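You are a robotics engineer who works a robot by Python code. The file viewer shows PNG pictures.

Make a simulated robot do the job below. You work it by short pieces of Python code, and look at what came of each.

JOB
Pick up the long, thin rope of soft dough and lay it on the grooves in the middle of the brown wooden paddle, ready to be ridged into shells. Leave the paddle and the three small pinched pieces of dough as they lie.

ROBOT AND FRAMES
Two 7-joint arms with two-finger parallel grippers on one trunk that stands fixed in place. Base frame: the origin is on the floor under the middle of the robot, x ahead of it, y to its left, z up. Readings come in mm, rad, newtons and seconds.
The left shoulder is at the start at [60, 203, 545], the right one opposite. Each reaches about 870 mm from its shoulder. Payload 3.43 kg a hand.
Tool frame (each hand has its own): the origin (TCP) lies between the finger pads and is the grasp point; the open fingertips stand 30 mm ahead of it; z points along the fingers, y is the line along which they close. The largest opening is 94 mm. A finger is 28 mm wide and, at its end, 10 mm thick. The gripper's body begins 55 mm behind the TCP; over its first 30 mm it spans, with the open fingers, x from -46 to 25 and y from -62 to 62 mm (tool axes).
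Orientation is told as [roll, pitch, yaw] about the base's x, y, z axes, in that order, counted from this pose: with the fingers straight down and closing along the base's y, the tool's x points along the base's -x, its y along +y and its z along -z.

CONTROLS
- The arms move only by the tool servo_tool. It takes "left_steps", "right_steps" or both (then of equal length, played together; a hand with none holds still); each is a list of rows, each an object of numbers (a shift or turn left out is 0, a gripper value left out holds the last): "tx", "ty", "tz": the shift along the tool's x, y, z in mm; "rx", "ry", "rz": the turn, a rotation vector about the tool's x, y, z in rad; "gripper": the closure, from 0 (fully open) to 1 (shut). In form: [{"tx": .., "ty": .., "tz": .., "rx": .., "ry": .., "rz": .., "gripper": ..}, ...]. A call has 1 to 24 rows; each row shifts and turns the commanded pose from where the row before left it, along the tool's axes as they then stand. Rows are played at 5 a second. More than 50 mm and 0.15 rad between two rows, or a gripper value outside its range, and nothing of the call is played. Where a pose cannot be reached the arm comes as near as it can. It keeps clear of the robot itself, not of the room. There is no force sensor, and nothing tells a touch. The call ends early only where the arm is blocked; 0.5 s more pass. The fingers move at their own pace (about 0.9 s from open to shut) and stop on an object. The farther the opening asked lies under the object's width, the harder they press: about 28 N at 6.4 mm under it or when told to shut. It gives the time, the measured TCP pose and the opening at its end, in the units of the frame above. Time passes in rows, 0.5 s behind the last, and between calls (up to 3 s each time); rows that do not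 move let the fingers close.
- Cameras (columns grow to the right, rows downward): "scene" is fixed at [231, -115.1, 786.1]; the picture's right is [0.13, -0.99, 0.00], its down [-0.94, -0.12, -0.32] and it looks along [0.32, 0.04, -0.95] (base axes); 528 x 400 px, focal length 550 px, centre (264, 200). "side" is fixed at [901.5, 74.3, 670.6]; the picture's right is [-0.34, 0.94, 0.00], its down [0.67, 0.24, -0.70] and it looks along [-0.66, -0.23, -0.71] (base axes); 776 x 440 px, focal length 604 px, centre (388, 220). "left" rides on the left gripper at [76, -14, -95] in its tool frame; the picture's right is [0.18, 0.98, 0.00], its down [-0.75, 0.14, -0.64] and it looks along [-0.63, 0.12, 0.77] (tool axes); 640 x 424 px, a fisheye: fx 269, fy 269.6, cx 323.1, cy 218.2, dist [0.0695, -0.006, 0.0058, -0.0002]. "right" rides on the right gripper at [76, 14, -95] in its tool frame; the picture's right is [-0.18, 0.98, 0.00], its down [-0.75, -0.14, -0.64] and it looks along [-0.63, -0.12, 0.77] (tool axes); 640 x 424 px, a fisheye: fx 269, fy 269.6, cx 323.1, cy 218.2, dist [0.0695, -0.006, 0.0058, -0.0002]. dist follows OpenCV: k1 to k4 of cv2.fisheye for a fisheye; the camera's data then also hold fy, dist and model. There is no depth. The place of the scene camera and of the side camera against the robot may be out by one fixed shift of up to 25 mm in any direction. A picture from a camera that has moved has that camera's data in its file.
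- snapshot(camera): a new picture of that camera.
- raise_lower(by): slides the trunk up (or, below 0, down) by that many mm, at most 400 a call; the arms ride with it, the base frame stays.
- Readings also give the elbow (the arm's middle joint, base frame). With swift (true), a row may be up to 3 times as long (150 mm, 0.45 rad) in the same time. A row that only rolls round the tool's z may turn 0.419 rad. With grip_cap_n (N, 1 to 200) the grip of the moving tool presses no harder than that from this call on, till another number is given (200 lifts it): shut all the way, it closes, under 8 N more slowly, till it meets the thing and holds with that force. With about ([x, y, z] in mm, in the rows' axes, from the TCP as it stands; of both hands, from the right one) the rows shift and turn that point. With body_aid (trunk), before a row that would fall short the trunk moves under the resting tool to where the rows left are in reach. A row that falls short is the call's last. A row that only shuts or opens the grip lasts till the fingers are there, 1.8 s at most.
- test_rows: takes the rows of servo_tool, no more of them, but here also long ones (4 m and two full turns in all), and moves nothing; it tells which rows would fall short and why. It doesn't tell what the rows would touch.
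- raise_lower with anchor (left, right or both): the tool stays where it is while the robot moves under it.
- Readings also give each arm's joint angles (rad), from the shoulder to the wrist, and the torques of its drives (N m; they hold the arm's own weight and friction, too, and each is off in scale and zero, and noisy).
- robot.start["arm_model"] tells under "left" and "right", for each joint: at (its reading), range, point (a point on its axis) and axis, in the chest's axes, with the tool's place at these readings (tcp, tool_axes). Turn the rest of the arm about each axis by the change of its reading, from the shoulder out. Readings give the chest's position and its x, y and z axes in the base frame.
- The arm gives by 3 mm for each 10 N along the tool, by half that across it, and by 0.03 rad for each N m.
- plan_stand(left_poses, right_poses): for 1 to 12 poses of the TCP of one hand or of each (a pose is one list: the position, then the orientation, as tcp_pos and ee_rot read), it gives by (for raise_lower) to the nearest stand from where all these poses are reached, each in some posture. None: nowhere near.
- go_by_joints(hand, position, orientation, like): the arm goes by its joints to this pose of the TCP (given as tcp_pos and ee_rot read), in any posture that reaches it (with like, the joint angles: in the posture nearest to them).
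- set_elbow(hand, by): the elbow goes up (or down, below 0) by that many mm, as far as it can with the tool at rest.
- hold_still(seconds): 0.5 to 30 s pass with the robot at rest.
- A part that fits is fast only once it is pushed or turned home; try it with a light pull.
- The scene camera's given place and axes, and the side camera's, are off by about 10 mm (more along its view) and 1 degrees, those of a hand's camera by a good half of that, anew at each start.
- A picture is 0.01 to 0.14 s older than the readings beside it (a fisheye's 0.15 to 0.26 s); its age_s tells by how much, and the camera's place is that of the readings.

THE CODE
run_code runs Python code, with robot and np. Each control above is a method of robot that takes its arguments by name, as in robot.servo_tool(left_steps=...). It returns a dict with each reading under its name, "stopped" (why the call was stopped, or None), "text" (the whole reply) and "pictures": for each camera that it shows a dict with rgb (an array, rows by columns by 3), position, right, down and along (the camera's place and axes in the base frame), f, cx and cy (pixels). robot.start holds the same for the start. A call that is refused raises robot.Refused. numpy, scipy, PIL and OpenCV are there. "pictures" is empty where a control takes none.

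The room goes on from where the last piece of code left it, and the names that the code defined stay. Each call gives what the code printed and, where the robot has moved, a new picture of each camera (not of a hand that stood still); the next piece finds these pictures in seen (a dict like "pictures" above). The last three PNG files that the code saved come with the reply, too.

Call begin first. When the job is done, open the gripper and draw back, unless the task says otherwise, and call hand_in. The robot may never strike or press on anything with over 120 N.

Request:
begin()

```text
The code runs in /workdir/runs/start0.
t: 0.0
left_tcp_pos: [505.0, 141.3, 244.4]
left_ee_rot: [0.0, 0.003, 0.001]
left_opening: 94.2
left_joint angles: [-0.384, 1.002, -0.421, 1.838, 0.012, 0.393, 0.127]
left_joint torques: [-6.89, -16.33, -0.56, -2.7, -0.03, 0.07, 0.08]
left_elbow: [348.6, 162.7, 726.7]
right_tcp_pos: [544.3, -281.2, 265.5]
right_ee_rot: [0.001, 0.0, 0.0]
right_opening: 93.9
right_joint angles: [-0.026, 0.888, -0.323, 1.676, -0.187, 0.548, -0.017]
right_joint torques: [-5.5, -19.14, 1.81, -6.15, 0.08, 0.12, -0.08]
right_elbow: [348.1, -271.1, 722.2]
trunk travel left (down, up): [-100.0, 150.0]
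chest position: [1.7, -0.6, 546.7]
chest axes: [[1.0, 0.0002, -0.0016], [-0.0002, 1.0, 0.0003], [0.0016, -0.0003, 1.0]]
at 0 s; pictures: scene, right, left, side
```

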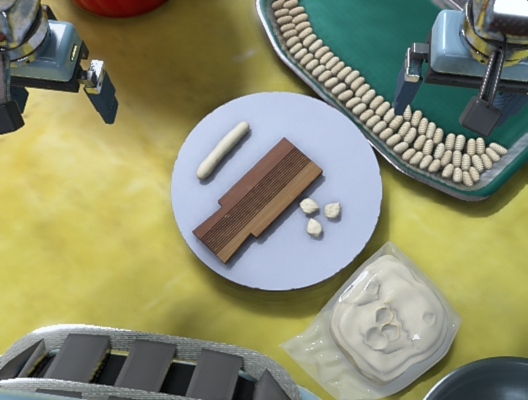

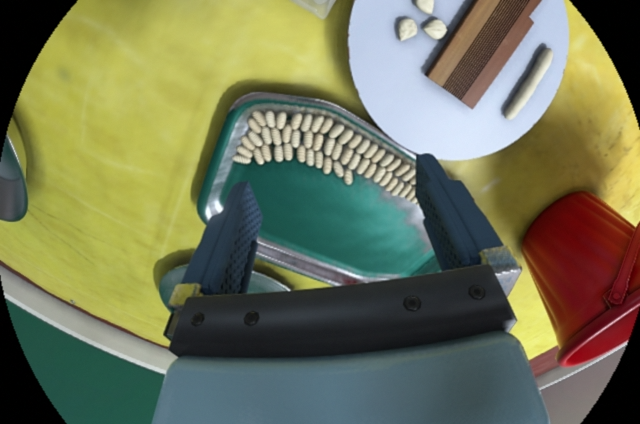

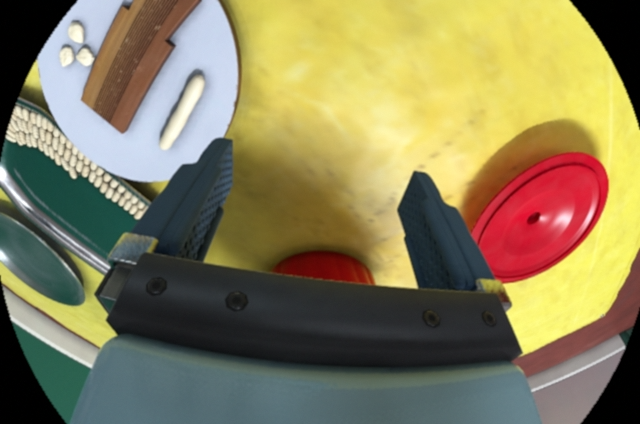

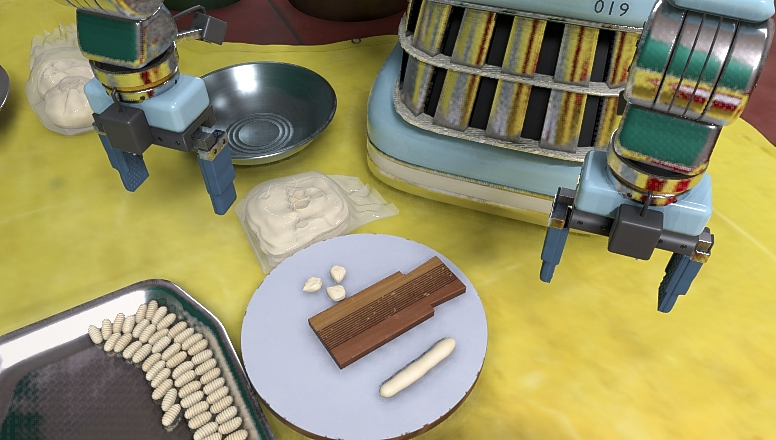

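```python
import numpy as np, cv2
from PIL import Image
S=robot.start
print(S.keys())
for k,v in S['pictures'].items():
    print(k,{a:(b if a!='rgb' else b.shape) for a,b in v.items()})
print(S['arm_model'])
def crop(p,box,s,name):
    im=Image.fromarray(p['rgb']).crop(box)
    im=im.resize((im.width*s,im.height*s),Image.BICUBIC); im.save(name)
crop(S['pictures']['scene'],(160,80,400,300),4,'a.png')
crop(S['pictures']['side'],(230,220,500,440),4,'b.png')
crop(S['pictures']['left'],(30,0,260,200),4,'c.png')
```

```text
dict_keys(['stopped', 'text', 't', 'left_tcp_pos', 'left_ee_rot', 'left_opening', 'left_joint angles', 'left_joint torques', 'left_elbow', 'right_tcp_pos', 'right_ee_rot', 'right_opening', 'right_joint angles', 'right_joint torques', 'right_elbow', 'trunk travel left (down, up)', 'chest position', 'chest axes', 'pictures', 'arm_model'])
scene {'position': array([ 231. , -115.1,  786.1]), 'right': array([ 0.1286, -0.9917,  0.    ]), 'down': array([-0.9401, -0.1219, -0.3183]), 'along': array([ 0.3157,  0.0409, -0.948 ]), 'f': 549.5, 'cx': 264.0, 'cy': 200.0, 'age_s': 0.029, 'rgb': (400, 528, 3)}
right {'position': array([ 467.9, -267.6,  360.5]), 'right': array([ 1.819e-01,  9.833e-01, -6.000e-04]), 'down': array([ 0.7546, -0.1392,  0.6412]), 'along': array([ 0.6305, -0.1171, -0.7674]), 'f': 269.0, 'cx': 323.1, 'cy': 218.2, 'fy': 269.6, 'dist': array([ 0.0695, -0.006 ,  0.0058, -0.0002]), 'model': 'fisheye', 'age_s': 0.213, 'rgb': (424, 640, 3)}
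left {'position': array([427.7, 127.8, 340.2]), 'right': array([-1.834e-01,  9.830e-01,  2.000e-04]), 'down': array([0.7537, 0.1405, 0.642 ]), 'along': array([ 0.6311,  0.1179, -0.7667]), 'f': 269.0, 'cx': 323.1, 'cy': 218.2, 'fy': 269.6, 'dist': array([ 0.0695, -0.006 ,  0.0058, -0.0002]), 'model': 'fisheye', 'age_s': 0.184, 'rgb': (424, 640, 3)}
side {'position': array([901.5,  74.3, 670.6]), 'right': array([-0.3357,  0.942 ,  0.    ]), 'down': array([ 0.6734,  0.2399, -0.6993]), 'along': array([-0.6587, -0.2347, -0.7148]), 'f': 604.4, 'cx': 388.0, 'cy': 220.0, 'age_s': 0.054, 'rgb': (440, 776, 3)}
{'left': {'at': [-0.38397, 1.00199, -0.42062, 1.8387, 0.01204, 0.39287, 0.12758], 'range': [[-2.25147, 2.25147], [-1.46608, 2.05949], [-2.56563, 2.56563], [0.03491, 2.56563], [-2.86234, 2.86234], [-2.00713, 2.00713], [-3.00197, 3.00197]], 'point': [[59.4, 147.4, -153.6], [59.1, 203.0, -1.5], [139.5, 191.5, 61.8], [349.2, 161.6, 180.9], [421.3, 152.0, 101.4], [503.5, 141.4, -97.4], [503.7, 141.4, -167.4]], 'axis': [[-0.0015, 0.3431, 0.9393], [0.3752, 0.8709, -0.3176], [-0.7802, 0.1117, -0.6154], [0.1381, 0.9904, 0.0047], [-0.3818, 0.0489, 0.923], [0.1271, 0.9919, 0.0], [-0.0023, 0.0003, 1.0]], 'slides': [False, False, False, False, False, False, False], 'tcp': [504.0, 141.4, -302.4], 'tool_axes': [[-1.0, -0.0002, -0.0023], [-0.0002, 1.0, -0.0002], [0.0023, -0.0003, -1.0]]}, 'right': {'at': [-0.02688, 0.88872, -0.32236, 1.67621, -0.18605, 0.54768, -0.01693], 'range': [[-2.25147, 2.25147], [-1.46608, 2.05949], [-2.56563, 2.56563], [0.03491, 2.56563], [-2.86234, 2.86234], [-2.00713, 2.00713], [-3.00197, 3.00197]], 'point': [[59.4, -147.2, -153.5], [59.1, -202.7, -1.4], [138.9, -222.9, 60.4], [347.3, -271.2, 175.7], [430.8, -279.3, 108.0], [543.4, -281.3, -75.6], [543.5, -281.4,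 -145.6]], 'axis': [[0.0015, 0.3427, -0.9395], [-0.0274, 0.9391, 0.3425], [0.7751, -0.1964, 0.6006], [0.1739, 0.9801, 0.096], [0.5226, -0.0092, -0.8526], [0.0166, 0.9999, -0.0007], [0.0023, -0.0007, -1.0]], 'slides': [False, False, False, False, False, False, False], 'tcp': [543.8, -281.5, -280.6], 'tool_axes': [[-1.0, -0.0003, -0.0023], [-0.0003, 1.0, -0.0007], [0.0023, -0.0007, -1.0]]}}
at 0 s; pictures: a.png, b.png, c.png
```

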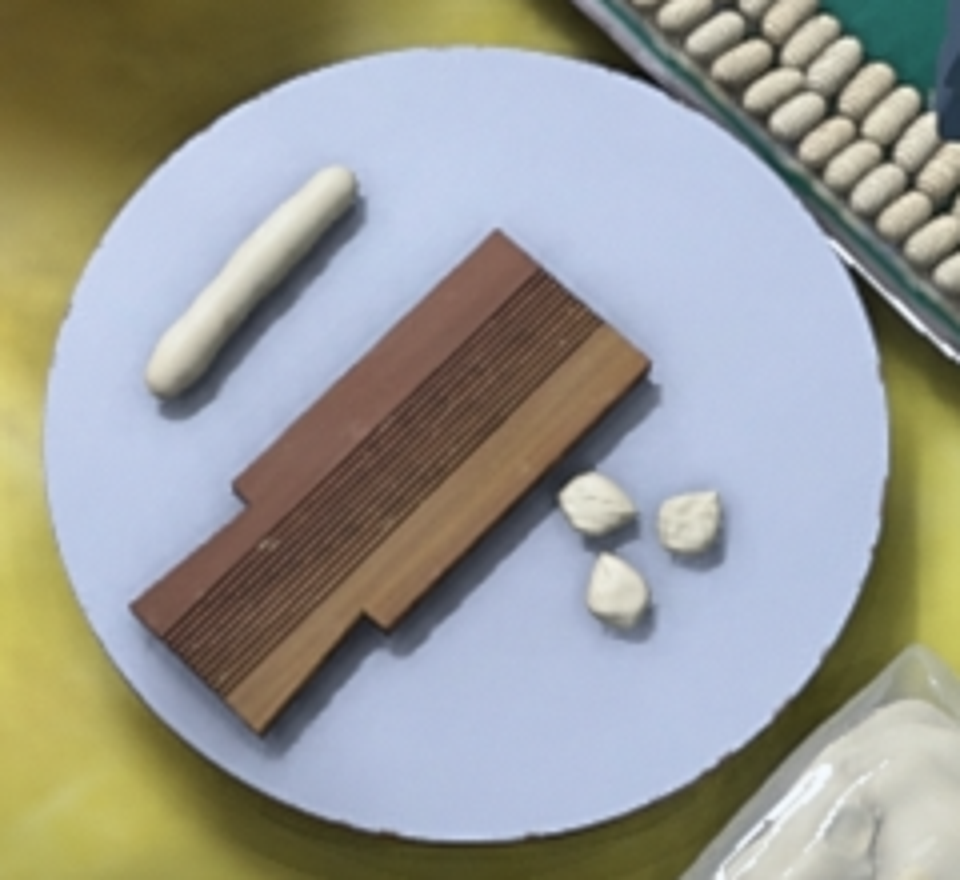

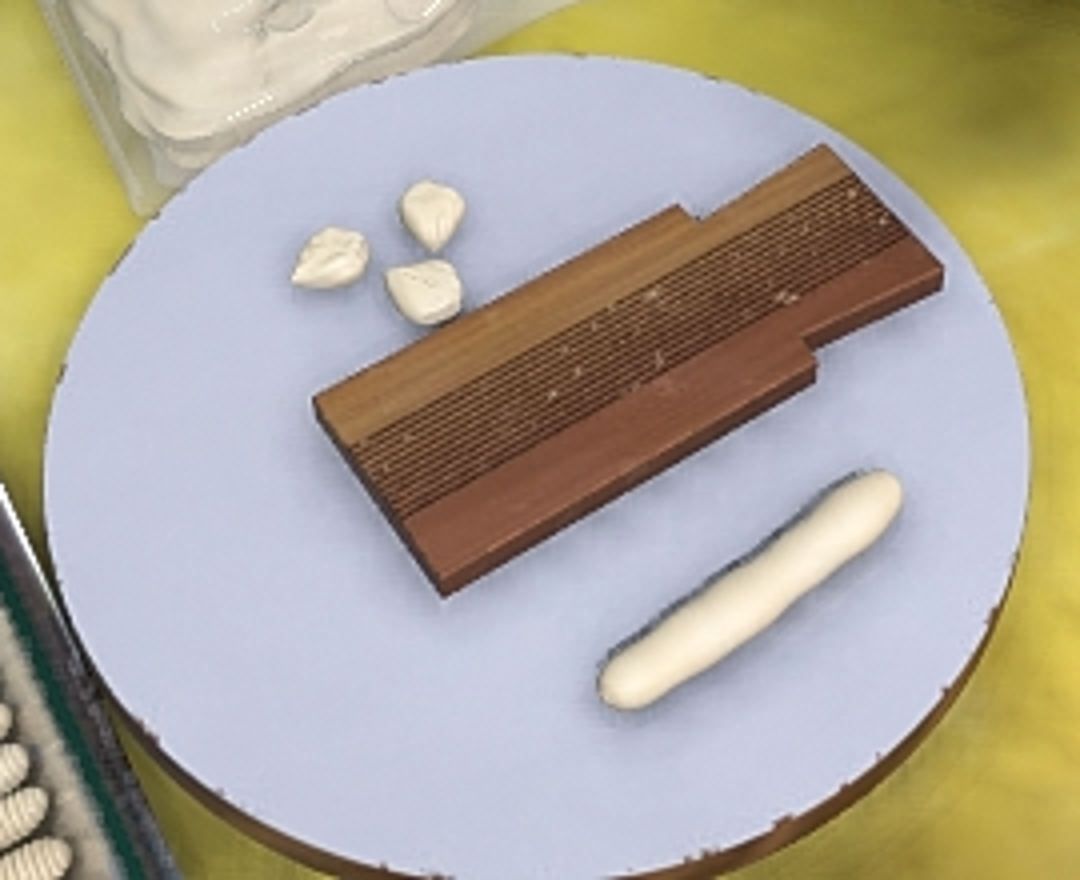

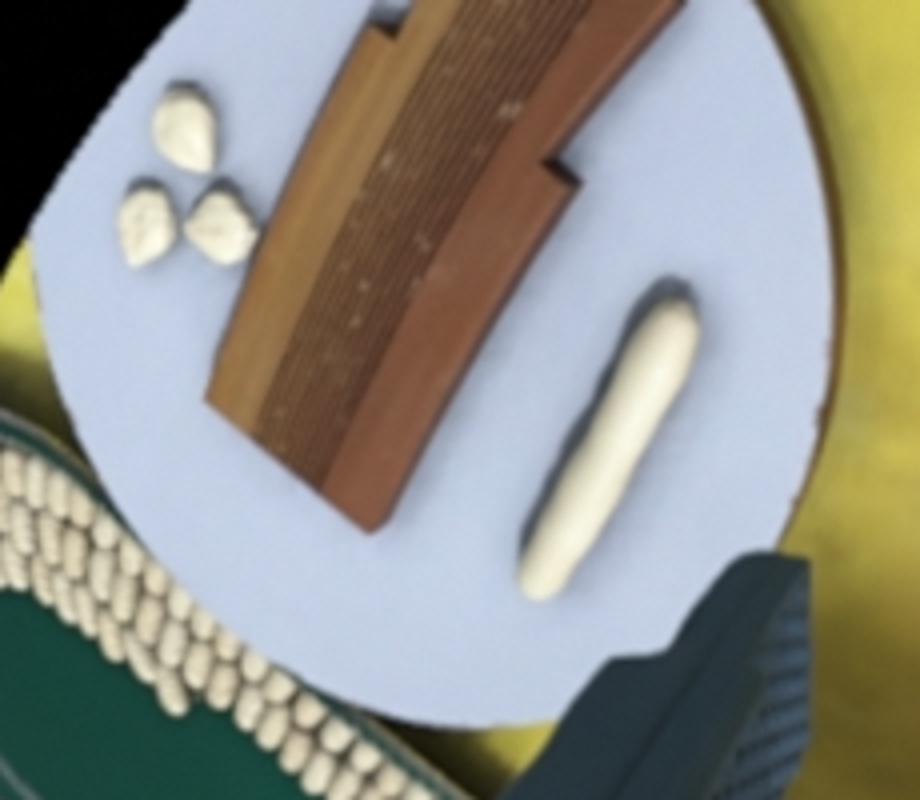

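```python
from scipy.spatial.transform import Rotation as Rot
def ray(p,u,v):
    if p.get('model')=='fisheye':
        K=np.array([[p['f'],0,p['cx']],[0,p['fy'],p['cy']],[0,0,1.]])
        x,y=cv2.fisheye.undistortPoints(np.array([[[u,v]]],float),K,np.array(p['dist'],float))[0,0]
    else:
        x=(u-p['cx'])/p['f']; y=(v-p['cy'])/p['f']
    d=x*np.array(p['right'])+y*np.array(p['down'])+np.array(p['along'])
    return np.array(p['position'],float),d/np.linalg.norm(d)
def proj(p,P):
    q=np.array(P,float)-p['position']; c=np.array([q@p['right'],q@p['down'],q@p['along']])
    if p.get('model')=='fisheye':
        r=np.hypot(c[0],c[1]); th=np.arctan2(r,c[2]); k=p['dist']
        td=th*(1+k[0]*th**2+k[1]*th**4+k[2]*th**6+k[3]*th**8)
        return np.array([p['cx']+p['f']*td*c[0]/r,p['cy']+p['fy']*td*c[1]/r])
    return np.array([p['cx']+p['f']*c[0]/c[2],p['cy']+p['f']*c[1]/c[2]])
def tri(rs):
    A=np.zeros((3,3));b=np.zeros(3)
    for o,d in rs:
        M=np.eye(3)-np.outer(d,d);A+=M;b+=M@o
    P=np.linalg.solve(A,b)
    return P,[round(float(np.linalg.norm((np.eye(3)-np.outer(d,d))@(P-o))),1) for o,d in rs]
def onz(r,z):
    o,d=r; return o+d*(z-o[2])/d[2]
P0=S['pictures']
sc=lambda u,v: ray(P0['scene'],160+u/4,80+v/4)
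sd=lambda u,v: ray(P0['side'],230+u/4,220+v/4)
lf=lambda u,v: ray(P0['left'],30+u/4-.5,v/4-.5)
rt=lambda u,v: ray(P0['right'],u,v)
pts={'A':[sc(498,229),sd(443,577),lf(372,530),rt(472,108)],'B':[sc(651,364),sd(313,398),lf(207,400),rt(426,75)],
'C':[sc(131,607),sd(943,266)],'D':[sc(260,733),sd(824,143)],'E':[sc(234,485),sd(815,361),lf(580,183)],'F':[sc(386,629),sd(678,204),lf(370,25)],
'r1':[sc(336,188),sd(627,682),lf(541,575),rt(511,113)],'r2':[sc(168,375),sd(873,498),lf(672,325),rt(546,54)]}
np.set_printoptions(precision=1,suppress=True)
for k,r in pts.items():
    print(k,tri(r),tri(r[:2])[0], tri(r[2:])[0] if len(r)>3 else '')
```

```text
A (array([ 573.7, -102.8,   56.1]), [2.0, 2.3, 5.1, 6.2]) [ 573.2 -100.7   56.9] [ 574.6 -105.7   55.3]
B (array([ 529.7, -162.8,   56.1]), [2.2, 1.2, 3.5, 5.9]) [ 528.5 -161.7   55.9] [ 531.1 -164.7   55.4]
C (array([415.5,   7.1,  57.8]), [0.2, 0.2]) [415.5   7.1  57.8] 
D (array([377.9, -43.5,  57.4]), [0.4, 0.4]) [377.9 -43.5  57.4] 
E (array([463.4, -21. ,  56. ]), [0.8, 0.5, 0.9]) [464.  -21.   56.6] 
F (array([419.4, -81.3,  58.7]), [1.1, 0.8, 1.1]) [419.2 -80.9  57.3] 
r1 (array([585.1, -42.1,  52.7]), [2.7, 2.0, 4.5, 5.9]) [584.2 -39.9  52.4] [586.2 -45.1  52.5]
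r2 (array([505.4,   6.3,  51. ]), [3.9, 3.4, 5.5, 9.2]) [503.2   9.1  52.8] [507.8   2.5  48.9]
at 0 s; pictures: none, as the robot has not moved
```

```python
R0=np.diag([-1.,1,-1])
def Rof(rpy): return Rot.from_euler('xyz',rpy).as_matrix()@R0
last=dict(S)
def plan(hand,pos,rpy,step=30,rstep=0.1,grip=None,frm=None):
    p=np.array(last[hand+'_tcp_pos'] if frm is None else frm[0],float); R=Rof(last[hand+'_ee_rot'] if frm is None else frm[1])
    Rt=Rof(rpy); d=np.array(pos,float)-p
    rv=Rot.from_matrix(R.T@Rt).as_rotvec()
    n=int(max(1,np.ceil(np.linalg.norm(d)/step),np.ceil(np.linalg.norm(rv)/rstep)))
    rows=[]
    for i in range(n):
        t=R.T@d/n; r=rv/n
        row=dict(tx=t[0],ty=t[1],tz=t[2],rx=r[0],ry=r[1],rz=r[2])
        row={k:float(v) for k,v in row.items()}
        if grip is not None: row['gripper']=float(grip)
        rows.append(row); R=R@Rot.from_rotvec(r).as_matrix()
    return rows
def show(r,hand='left'):
    print('t',r['t'],'stopped',r['stopped'],r[hand+'_tcp_pos'],r[hand+'_ee_rot'],'open',r[hand+'_opening'],'tq',r[hand+'_joint torques'])
def servo(hand,rows,**kw):
    r=robot.servo_tool(**{hand+'_steps':rows},**kw); last.update(r); show(r,hand); return r
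def move(hand,pos,rpy,step=30,rstep=0.1,grip=None,**kw):
    return servo(hand,plan(hand,pos,rpy,step,rstep,grip),**kw)
yaw=np.radians(-31)
rows=plan('left',[545,-18,170],[0,0,yaw],step=20)
print(robot.test_rows(left_steps=rows)['text'])
r=move('left',[545,-18,170],[0,0,yaw],step=20)
print(r['text'])
```

```text
every row is in reach
t 2.5 stopped None [547.2, -18.5, 171.6] [0.003, 0.001, -0.545] open 94.2 tq [-7.6, -20.26, 0.17, -3.25, 0.05, 0.01, 0.09]
t: 2.5
left_tcp_pos: [547.2, -18.5, 171.6]
left_ee_rot: [0.003, 0.001, -0.545]
left_opening: 94.2
left_joint angles: [-0.473, 1.381, -0.264, 1.351, -0.12, 0.564, -0.035]
left_joint torques: [-7.6, -20.26, 0.17, -3.25, 0.05, 0.01, 0.09]
left_elbow: [372.4, 73.4, 625.2]
right_tcp_pos: [544.6, -281.3, 265.9]
right_ee_rot: [0.001, 0.001, 0.0]
right_opening: 93.9
right_joint angles: [-0.026, 0.888, -0.321, 1.674, -0.185, 0.55, -0.017]
right_joint torques: [-5.32, -19.16, 2.16, -6.35, 0.01, 0.09, -0.09]
right_elbow: [351.2, -270.1, 724.2]
left joints allow a turn about the tool's z of: [3.491, -3.84]
trunk travel left (down, up): [-100.0, 150.0]
chest position: [1.7, -0.8, 546.7]
chest axes: [[1.0, 0.0001, -0.0017], [-0.0001, 1.0, 0.0005], [0.0017, -0.0005, 1.0]]
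at 2 s; pictures: scene, left, side
```

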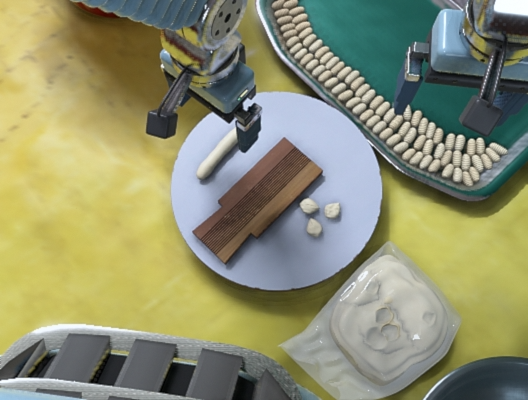

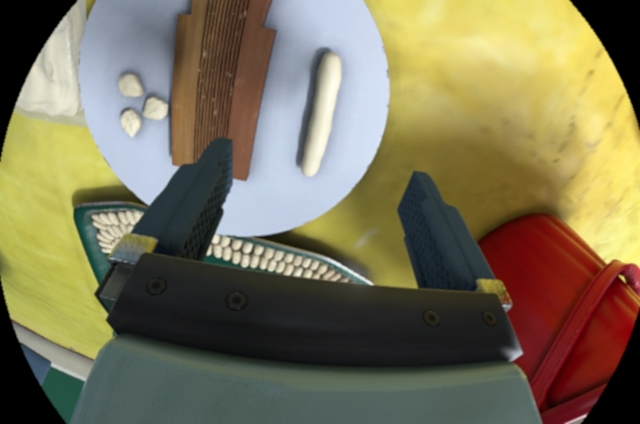

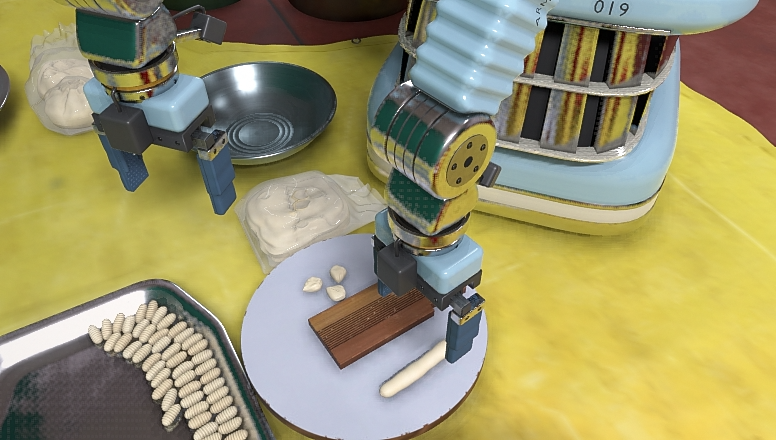

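```python
V=[dict(seen)]; T=[dict(last)]
def snap():
    out={}
    for c in ['left','scene','side']:
        out[c]=robot.snapshot(camera=c)['pictures'][c]
    return out
np.set_printoptions(precision=3,suppress=True)
for i,p in enumerate([[490,-55,140],[545,-18,125]]):
    r=move('left',p,[0,0,yaw],step=15,grip=0.45)
    robot.hold_still(seconds=0.6)
    V.append(snap()); T.append(dict(last))
for i,v in enumerate(V):
    print({a:b for a,b in v['left'].items() if a!='rgb'})
    crop(v['left'],(100,0,460,260),3,f'v{i}.png')
```

```text
t 4.1 stopped None [487.8, -56.0, 137.4] [-0.002, -0.006, -0.536] open 51.8 tq [-6.86, -19.08, 0.06, -2.66, -0.02, 0.0, 0.06]
t 6.1 stopped None [546.0, -16.0, 126.3] [-0.001, 0.002, -0.54] open 51.8 tq [-8.03, -20.04, -0.1, -3.13, -0.06, -0.01, 0.12]
{'position': array([475. ,   8.1, 266.8]), 'right': array([0.353, 0.936, 0.003]), 'down': array([ 0.718, -0.273,  0.64 ]), 'along': array([ 0.6  , -0.224, -0.768]), 'f': 269.0, 'cx': 323.1, 'cy': 218.2, 'fy': 269.6, 'dist': array([ 0.07 , -0.006,  0.006, -0.   ]), 'model': 'fisheye', 'age_s': 0.206}
{'position': array([415.2, -28.4, 233.8]), 'right': array([ 0.343,  0.939, -0.003]), 'down': array([ 0.717, -0.259,  0.647]), 'along': array([ 0.607, -0.224, -0.762]), 'f': 269.0, 'cx': 323.1, 'cy': 218.2, 'fy': 269.6, 'dist': array([ 0.07 , -0.006,  0.006, -0.   ]), 'model': 'fisheye', 'age_s': 0.206}
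{'position': array([473.1,  10. , 221.5]), 'right': array([ 0.348,  0.938, -0.001]), 'down': array([ 0.719, -0.266,  0.642]), 'along': array([ 0.602, -0.224, -0.767]), 'f': 269.0, 'cx': 323.1, 'cy': 218.2, 'fy': 269.6, 'dist': array([ 0.07 , -0.006,  0.006, -0.   ]), 'model': 'fisheye', 'age_s': 0.196}
at 7 s; pictures: scene, left, side, v0.png, v1.png, v2.png
```

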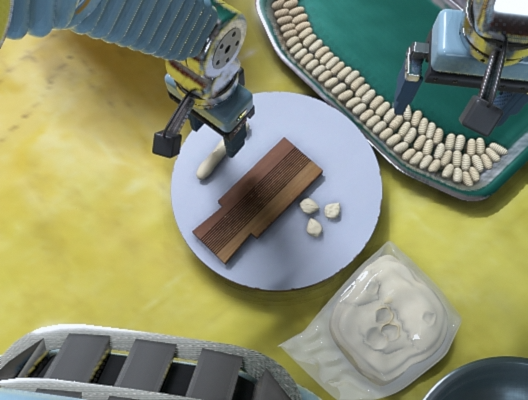

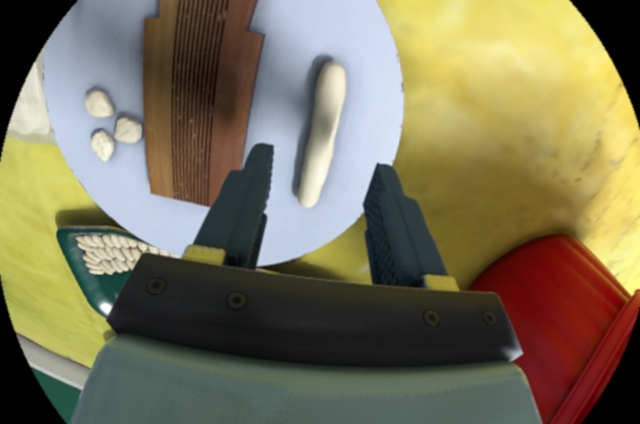

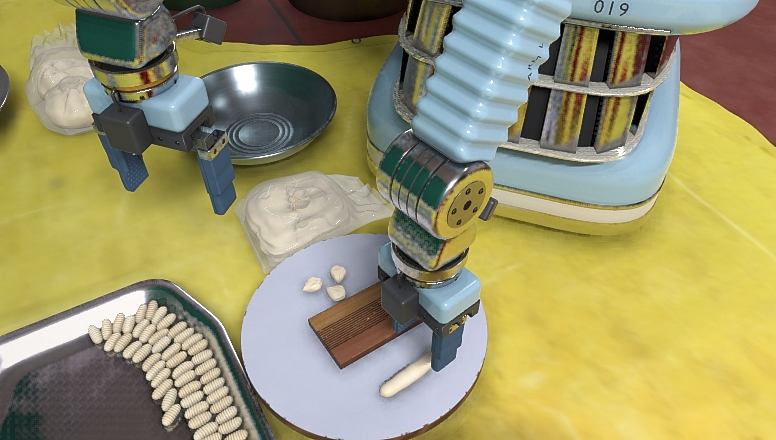

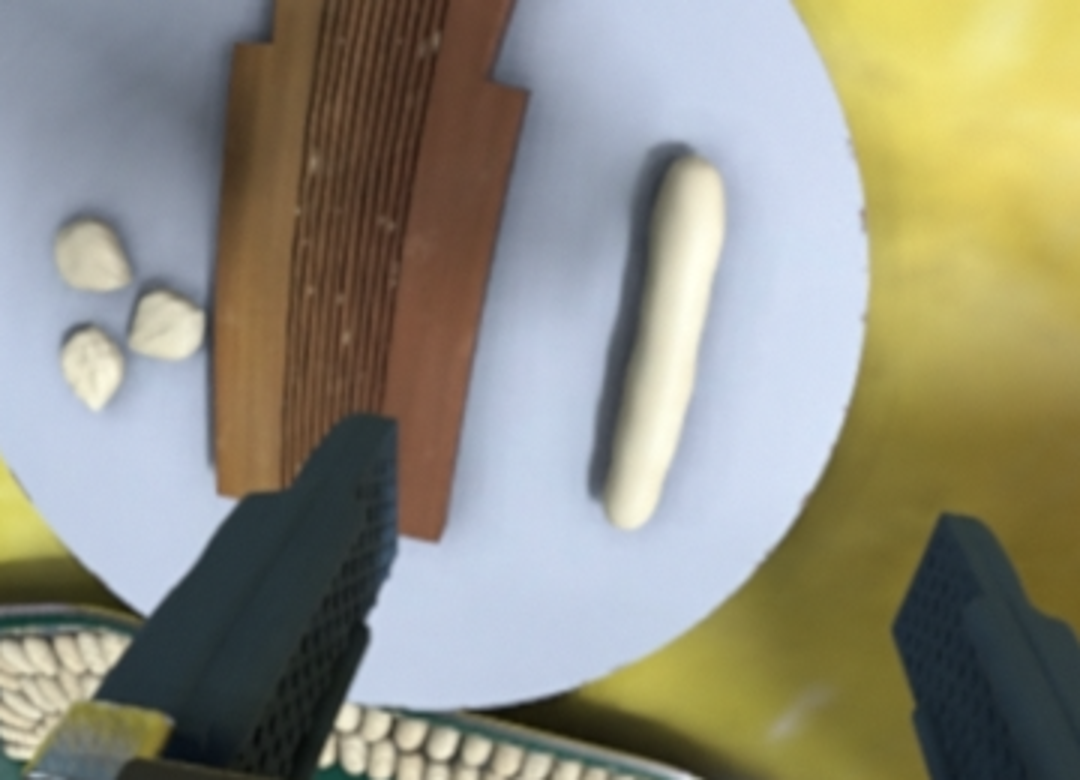

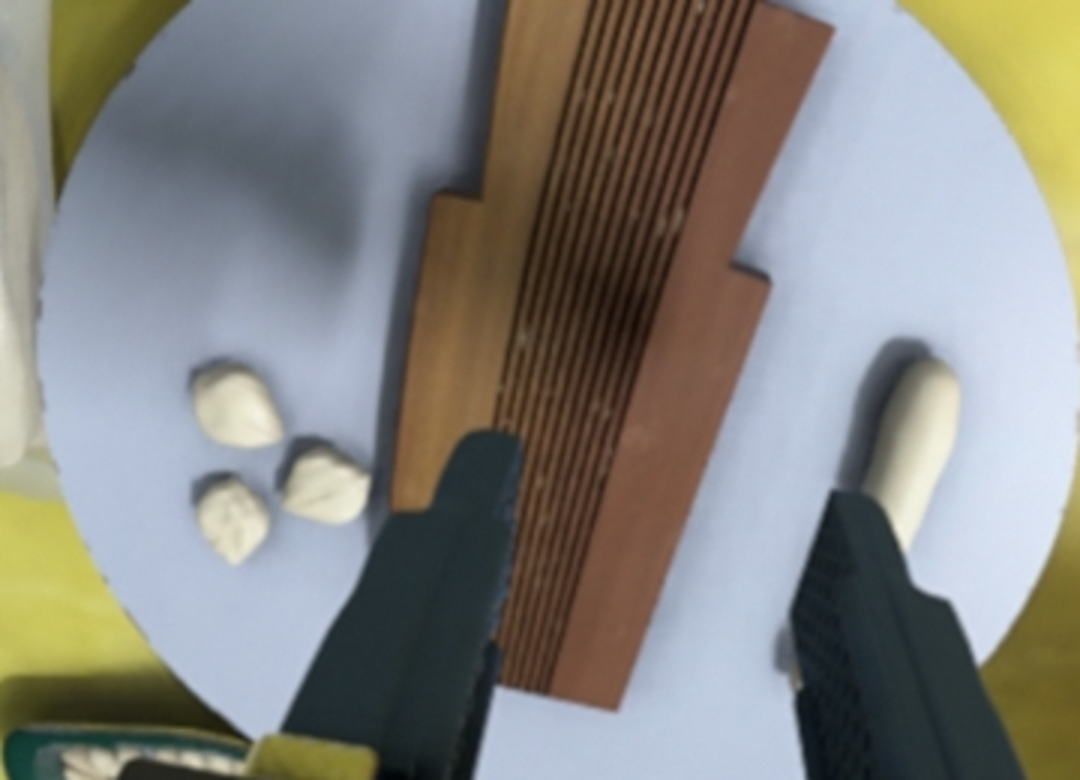

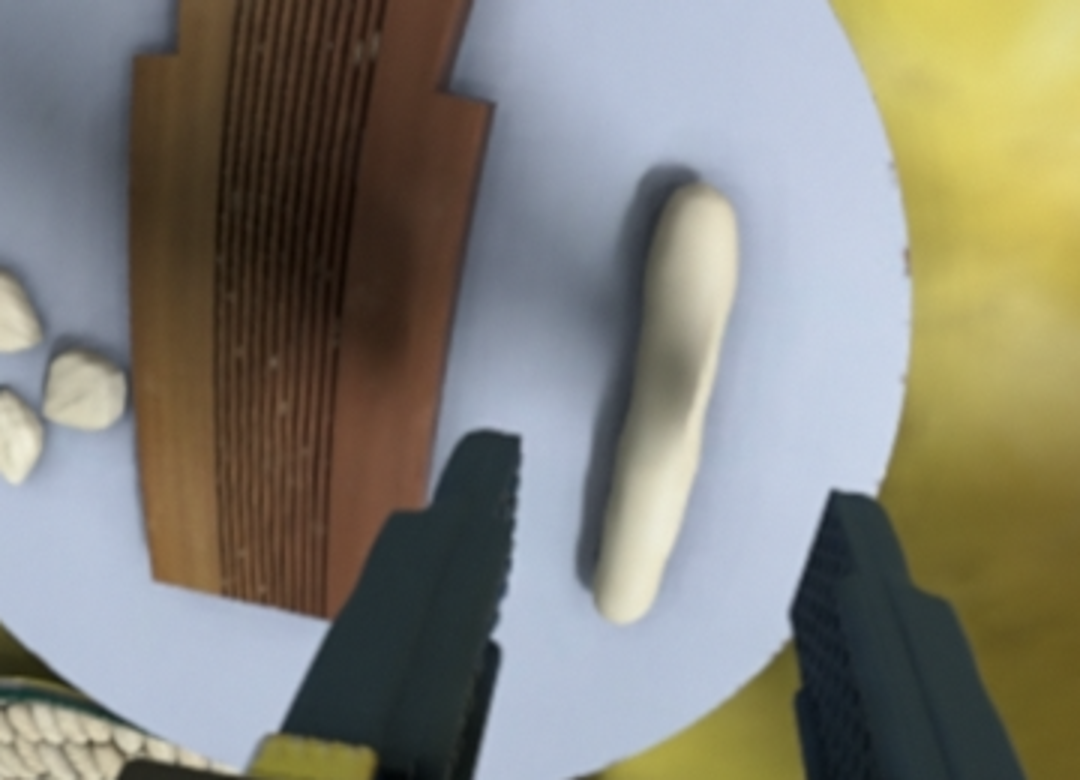

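```python
from scipy.optimize import least_squares
cv=lambda u,v:(100+u/3-.5,v/3-.5)
cl=lambda u,v:(30+u/4-.5,v/4-.5)
csc=lambda u,v:(160+u/4,80+v/4)
csd=lambda u,v:(230+u/4,220+v/4)
cams={'s':('scene',P0['scene']),'d':('side',P0['side']),'l':('left',P0['left']),'0':('left',V[0]['left']),'1':('left',V[1]['left']),'2':('left',V[2]['left'])}
obs={
'A':{'s':csc(498,229),'d':csd(443,577),'l':cl(372,532),'0':cv(440,542),'1':cv(618,711)},
'B':{'s':csc(651,364),'d':csd(313,398),'l':cl(207,400),'0':cv(218,494),'2':cv(153,579)},
'C':{'s':csc(131,607),'d':csd(943,266),'1':cv(834,29)},
'D':{'s':csc(260,733),'d':csd(824,143)},
'E':{'s':csc(234,485),'d':csd(815,361),'l':cl(580,183),'0':cv(528,92),'1':cv(770,283),'2':cv(493,104)},
'F':{'s':csc(386,629),'d':csd(678,204),'l':cl(370,25),'0':cv(234,44),'1':cv(433,196),'2':cv(134,57)},
'Ei':{'s':csc(247,505),'d':csd(803,339),'l':cl(541,160),'0':cv(491,82),'1':cv(730,265),'2':cv(441,91)},
'Fi':{'s':csc(364,612),'d':csd(697,221),'0':cv(273,42),'1':cv(483,200),'2':cv(179,54)},
'fl':{'s':csc(266,545),'d':csd(787,297),'l':cl(510,109),'0':cv(428,43),'1':cv(670,221),'2':cv(366,46)},
'r1':{'s':csc(336,188),'d':csd(627,682),'l':cl(541,577),'0':cv(629,506),'2':cv(625,594)},
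'r2':{'s':csc(169,374),'d':csd(873,498),'l':cl(670,329),'0':cv(694,187),'1':cv(927,392),'2':cv(698,222)},
}
def adj(p,x):
    B=np.array([p['right'],p['down'],p['along']]).T
    B2=B@Rot.from_rotvec(x[3:]).as_matrix()
    q=dict(p); q['position']=p['position']+B@x[:3]; q['right'],q['down'],q['along']=B2.T
    return q
names=list(obs)
X0=np.array([tri([ray(cams[c][1],*uv) for c,uv in obs[n].items()])[0] for n in names])
def tool2base(t,pt,hand='left'): return np.array(t[hand+'_tcp_pos'])+Rof(t[hand+'_ee_rot'])@np.array(pt,float)
# camera in tool frame
def cam_tool():
    p=P0['left'];R=Rof(S['left_ee_rot']);q=dict(p)
    q['position']=np.array([76.,-14,-95])
    for k in['right','down','along']: q[k]=R.T@p[k]
    return q
CT=cam_tool()
fing=[((-47.1),cv(397,420)),(47.1,cv(943,514)),(-25.9,cv(521,436)),(25.9,cv(833,491))]
for y,uv in fing:
    o,d=ray(CT,*uv); print(y,o+d*(30-o[2])/d[2])
def res(x,usef=True):
    cx={'scene':x[0:6],'side':x[6:12],'left':x[12:18]}; w=x[18]; X=x[19:].reshape(-1,3); r=[]
    for n,P in zip(names,X):
        for c,uv in obs[n].items():
            k,p=cams[c]; r+=list((proj(adj(p,cx[k]),P)-uv)/(1.5 if n[0]=='r' else 0.7))
    for k,s in (('scene',1.3),('side',1.3),('left',.5)):
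        r+=list(cx[k][:3]/(7*s))+list(cx[k][3:]/(0.012*min(s,1)))
    if usef:
        for y,uv in fing: r+=list((proj(adj(CT,cx['left']),[w,y,30])-uv)/1.0)
    r.append((w-12)/3)
    return np.array(r)
for usef in (False,True):
    f=least_squares(res,np.r_[np.zeros(18),12,X0.ravel()],args=(usef,),x_scale='jac')
    print(usef,f.cost,f.x[:18].reshape(3,6),f.x[18]); X=f.x[19:].reshape(-1,3)
    C=np.linalg.inv(f.jac.T@f.jac); sd_=np.sqrt(np.diag(C))[19:].reshape(-1,3)
    for n,P,s in zip(names,X,sd_): print(n,P.round(1),s.round(1))
```

```text
-47.1 [ 15.402 -50.1    30.   ]
47.1 [14.801 47.834 30.   ]
-25.9 [ 15.475 -28.52   30.   ]
25.9 [14.962 26.324 30.   ]
False 23.74395541563492 [[ 4.822 -2.368  7.604 -0.004  0.003  0.006]
 [-3.888 -1.423  8.859 -0.002 -0.001  0.013]
 [-3.911  1.216 -0.534 -0.001  0.     0.003]] 12.0
A [ 571.3 -108.2   56.3] [1.6 1.4 3.5]
B [ 526.7 -168.6   55.4] [1.5 1.6 3.6]
C [417.1   0.3  56.4] [1.4 1.2 3.6]
D [379.2 -50.1  55.9] [1.6 1.3 3.7]
E [464.9 -27.6  53.2] [1.4 1.2 3.4]
F [420.1 -88.   56.8] [1.3 1.1 3.4]
Ei [458.4 -34.8  55.6] [1.4 1.1 3.4]
Fi [425.1 -78.9  56.4] [1.4 1.1 3.4]
fl [444.2 -43.8  57.1] [1.3 1.1 3.4]
r1 [583.3 -48.5  51.5] [1.8 1.5 3.9]
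r2 [502.6   0.9  52.1] [1.5 1.3 3.7]
True 34.59386331419687 [[ 3.416 -3.772 10.196 -0.003  0.002  0.002]
 [-1.784  2.522  6.985 -0.006 -0.003  0.012]
 [ 1.441 -1.817  5.118 -0.007 -0.002 -0.006]] 14.924430947869649
A [ 575.9 -105.1   50.6] [1.2 1.1 1.4]
B [ 531.4 -166.2   50. ] [1.  1.3 1.5]
C [420.6   3.3  49.9] [1.1 0.8 1.8]
D [382.7 -47.4  49.2] [1.4 1.  2. ]
E [468.6 -24.6  46.7] [1.  0.8 1.3]
F [423.9 -85.4  50.4] [1.  0.8 1.3]
Ei [462.1 -31.9  49.2] [1.  0.8 1.3]
Fi [429.1 -76.3  50.3] [1.  0.8 1.4]
fl [448.  -40.9  50.7] [1.  0.7 1.3]
r1 [587.7 -45.3  45.4] [1.5 1.2 2.1]
r2 [506.3   4.1  45.5] [1.3 0.9 2.1]
at 7 s; pictures: none, as the robot has not moved
```

```python
from PIL import ImageDraw
def panel(p,t,hand,cx,s=8,h=30):
    o=t[hand+'_opening']/2
    c=proj(adj(p,cx),tool2base(t,[0,0,20],hand)); 
    box=(int(c[0]-60),int(c[1]-35),int(c[0]+60),int(c[1]+35))
    im=Image.fromarray(p['rgb']).crop(box).resize((120*s,70*s),Image.BICUBIC); d=ImageDraw.Draw(im)
    for sy in(-1,1):
        q=[(proj(adj(p,cx),tool2base(t,[x,sy*y,30],hand))-box[:2])*s for x,y in[(-14,o),(14,o),(14,o+10),(-14,o+10),(-14,o)]]
        d.line([tuple(a) for a in q],fill=(255,0,0),width=1)
    print(box)
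    return im
def grid(ims,name,nc=2):
    w,h=ims[0].size; G=Image.new('RGB',(w*nc,h*((len(ims)+nc-1)//nc)))
    for i,m in enumerate(ims): G.paste(m,((i%nc)*w,(i//nc)*h))
    G.save(name)
grid([panel(V[i]['side'],T[i],'left',f.x[6:12],6) for i in range(3)]+[panel(P0['side'],S,'right',f.x[6:12],6)],'a.png')
grid([panel(V[i]['scene'],T[i],'left',f.x[0:6],6) for i in range(3)]+[panel(P0['scene'],S,'left',f.x[0:6],6)],'b.png')
```

```text
(363, 278, 483, 348)
(345, 246, 465, 316)
(364, 302, 484, 372)
(120, 153, 240, 223)
(156, 81, 276, 151)
(180, 138, 300, 208)
(156, 97, 276, 167)
(4, 69, 124, 139)
at 7 s; pictures: a.png, b.png
```

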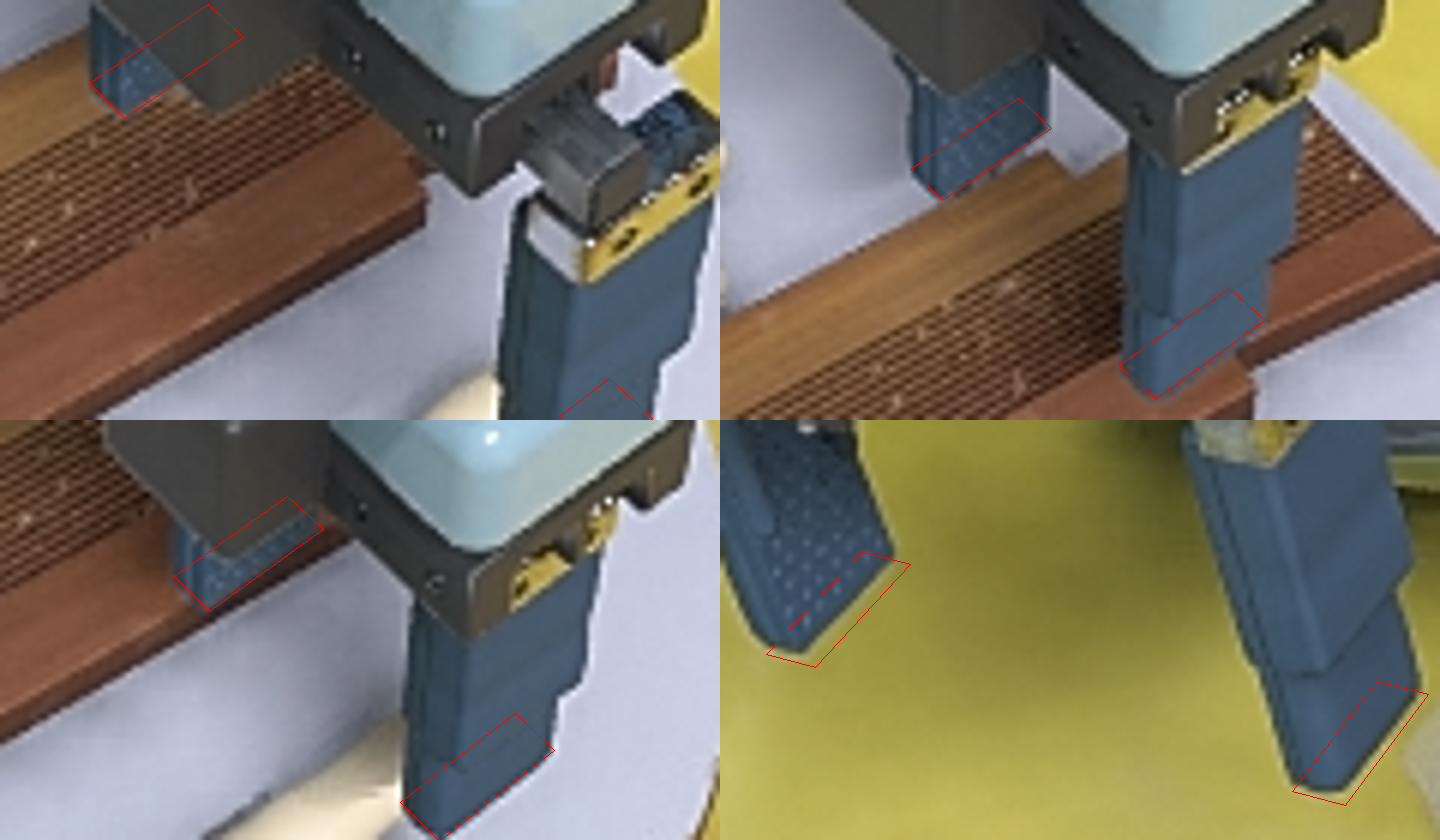

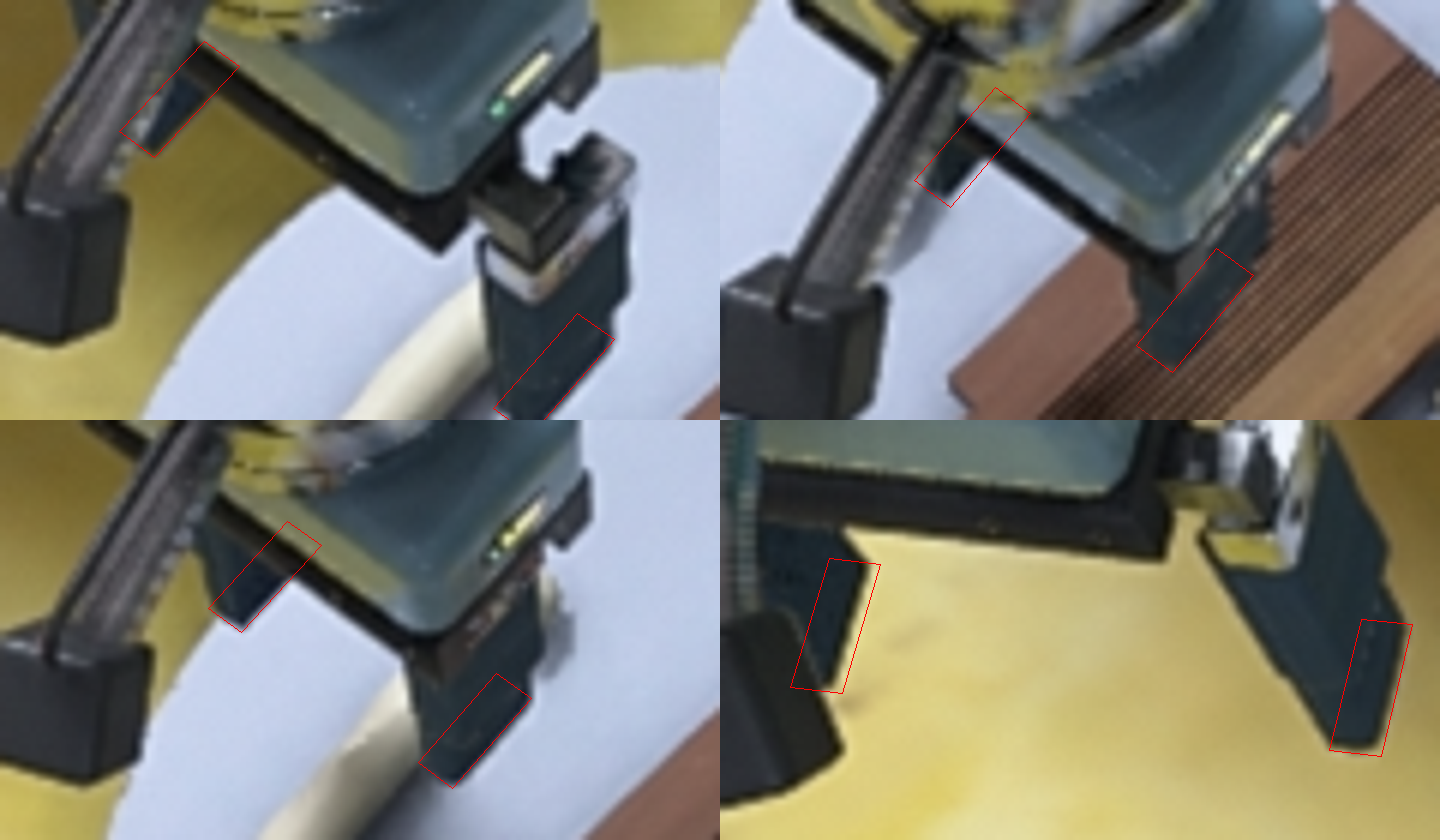

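```python
obs['E'].pop('0');obs['E'].pop('2');obs['E'].pop('1');obs['E'].pop('l')
fo=[('side',T[1],'left',-1,1,1,(345+435/6,246+398/6)),('side',T[2],'left',-1,1,1,(364+440/6,302+418/6)),
('side',T[2],'left',-1,-1,0,(364+207/6,302+188/6)),('side',T[1],'left',-1,-1,0,(345+220/6,246+198/6)),
('side',S,'right',-1,-1,0,(120+80/6,153+234/6)),('side',S,'right',-1,1,1,(120+618/6,153+373/6)),
('scene',T[2],'left',1,-1,1,(156+455/6,97+363/6)),('scene',T[2],'left',1,1,0,(156+241/6,97+207/6)),
('scene',S,'left',1,-1,1,(4+654/6,69+327/6)),('scene',S,'left',1,1,0,(4+108/6,69+268/6))]
def res2(x):
    g=x[-1]; r=list(res(x[:-1],False)); cx={'scene':x[0:6],'side':x[6:12],'left':x[12:18]}; w=x[18]
    r[-1]=(w-13.5)/0.7
    for y,uv in fing: r+=list((proj(adj(CT,cx['left']),[w,y+np.sign(y)*g,30])-uv)/1.0)
    for k,t,h,sx,sy,out,uv in fo:
        o=t[h+'_opening']/2+(9.5 if out else g)
        r+=list((proj(adj(P0[k],cx[k]),tool2base(t,[sx*w,sy*o,30],h))-uv)/1.0)
    r.append(g/1.5)
    return np.array(r)
f2=least_squares(res2,np.r_[f.x,0.5],x_scale='jac')
print(f2.cost,f2.x[:18].reshape(3,6),f2.x[18],f2.x[-1]); X=f2.x[19:-1].reshape(-1,3)
C=np.linalg.inv(f2.jac.T@f2.jac); sd_=np.sqrt(np.diag(C))[19:-1].reshape(-1,3)
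for n,P,s in zip(names,X,sd_): print(n,P.round(1),s.round(1))
PT=dict(zip(names,X)); CX={'scene':f2.x[0:6],'side':f2.x[6:12],'left':f2.x[12:18]}
# board rim fit
def rimpts(p,c0):
    hsv=cv2.cvtColor(p['rgb'],cv2.COLOR_RGB2HSV).astype(int); rgb=p['rgb'].astype(int)
    m=((rgb[...,2]-rgb[...,0]>10)&(rgb[...,2]>150)).astype(np.uint8)
    n,lab=cv2.connectedComponents(m); k=lab[c0[1],c0[0]]
    cs,_=cv2.findContours((lab==k).astype(np.uint8),cv2.RETR_EXTERNAL,cv2.CHAIN_APPROX_NONE)
    return max(cs,key=len)[:,0,:].astype(float)
rr=[]
for k,p,c0,off in[('scene',P0['scene'],(290,110),.5),('side',P0['side'],(300,380),.5),('left',V[0]['left'],(350,100),0),('left',V[2]['left'],(370,100),0),('left',V[1]['left'],(200,80),0)]:
    q=adj(p,CX[k]); rr.append([ray(q,u+off,v+off) for u,v in rimpts(p,c0)[::4]])
O=np.array([r[0] for a in rr for r in a]);D=np.array([r[1] for a in rr for r in a])
def rb(x):
    P=O+D*((x[2]-O[:,2])/D[:,2])[:,None]; return np.hypot(P[:,0]-x[0],P[:,1]-x[1])-x[3]
fb=least_squares(rb,[490,-95,40,145],loss='cauchy',f_scale=1.); print('board',fb.x,np.median(abs(rb(fb.x))))
# rope outline
p=adj(V[2]['left'],CX['left'])
for (a,b,v) in [(655,738,240),(642,728,320),(628,708,400),(612,695,480),(598,664,570)]:
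    pa=onz(ray(p,*cv(a,v)),47);pb=onz(ray(p,*cv(b,v)),47); print(((pa+pb)/2).round(1),np.linalg.norm(pa-pb).round(1))
```

```text
25.784328099305167 [[ 2.959 -1.365 15.029  0.001  0.003  0.001]
 [-1.758  9.226 11.664  0.003 -0.003  0.01 ]
 [ 1.099 -0.186  4.224 -0.005 -0.001 -0.004]] 13.501996123925812 0.8361711920376969
A [ 575.7 -104.8   52.6] [0.6 0.6 1.3]
B [ 531.3 -165.3   52.2] [0.6 0.8 1.4]
C [420.9   2.9  52.1] [0.6 0.5 1.8]
D [383.4 -47.8  51.6] [1.  0.8 2. ]
E [468.6 -25.9  50.8] [0.9 0.7 1.8]
F [424.2 -85.5  52.2] [0.5 0.5 1.4]
Ei [462.4 -32.1  50.7] [0.5 0.4 1.4]
Fi [429.4 -76.3  52.2] [0.5 0.5 1.5]
fl [448.3 -41.1  52.2] [0.5 0.4 1.4]
r1 [587.4 -45.2  47.5] [1.  0.9 2. ]
r2 [506.6   3.9  47.3] [0.8 0.6 2.1]
board [ 506.697 -102.995   40.511  148.237] 40.77763258604477
[509.4   2.5  47. ] 16.9
[524.8  -5.5  47. ] 18.3
[541.  -15.4  47. ] 17.9
[558.9 -25.7  47. ] 19.7
[581.1 -40.3  47. ] 16.9
at 7 s; pictures: none, as the robot has not moved
```

```python
yaw=np.radians(-31.3)
r=move('left',[546.5,-19.5,92],[0,0,yaw],step=8,grip=0.55)
r=move('left',[546.5,-19.5,92],[0,0,yaw],step=8)
robot.hold_still(seconds=0.6); V.append(snap()); T.append(dict(last))
def look(v):
    crop(v['left'],(180,20,460,280),4,'a.png'); crop(v['side'],(290,250,500,420),5,'b.png'); crop(v['scene'],(170,90,350,280),5,'c.png')
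look(V[-1])
```

```text
t 8.3 stopped None [545.2, -20.0, 90.7] [0.001, 0.003, -0.55] open 42.5 tq [-7.79, -19.9, -0.05, -3.12, -0.02, -0.03, 0.11]
t 8.8 stopped None [546.1, -19.4, 92.6] [0.001, 0.003, -0.55] open 42.5 tq [-7.78, -20.22, 0.13, -3.11, -0.02, 0.07, 0.07]
at 9 s; pictures: scene, left, side, a.png, b.png, c.png
```

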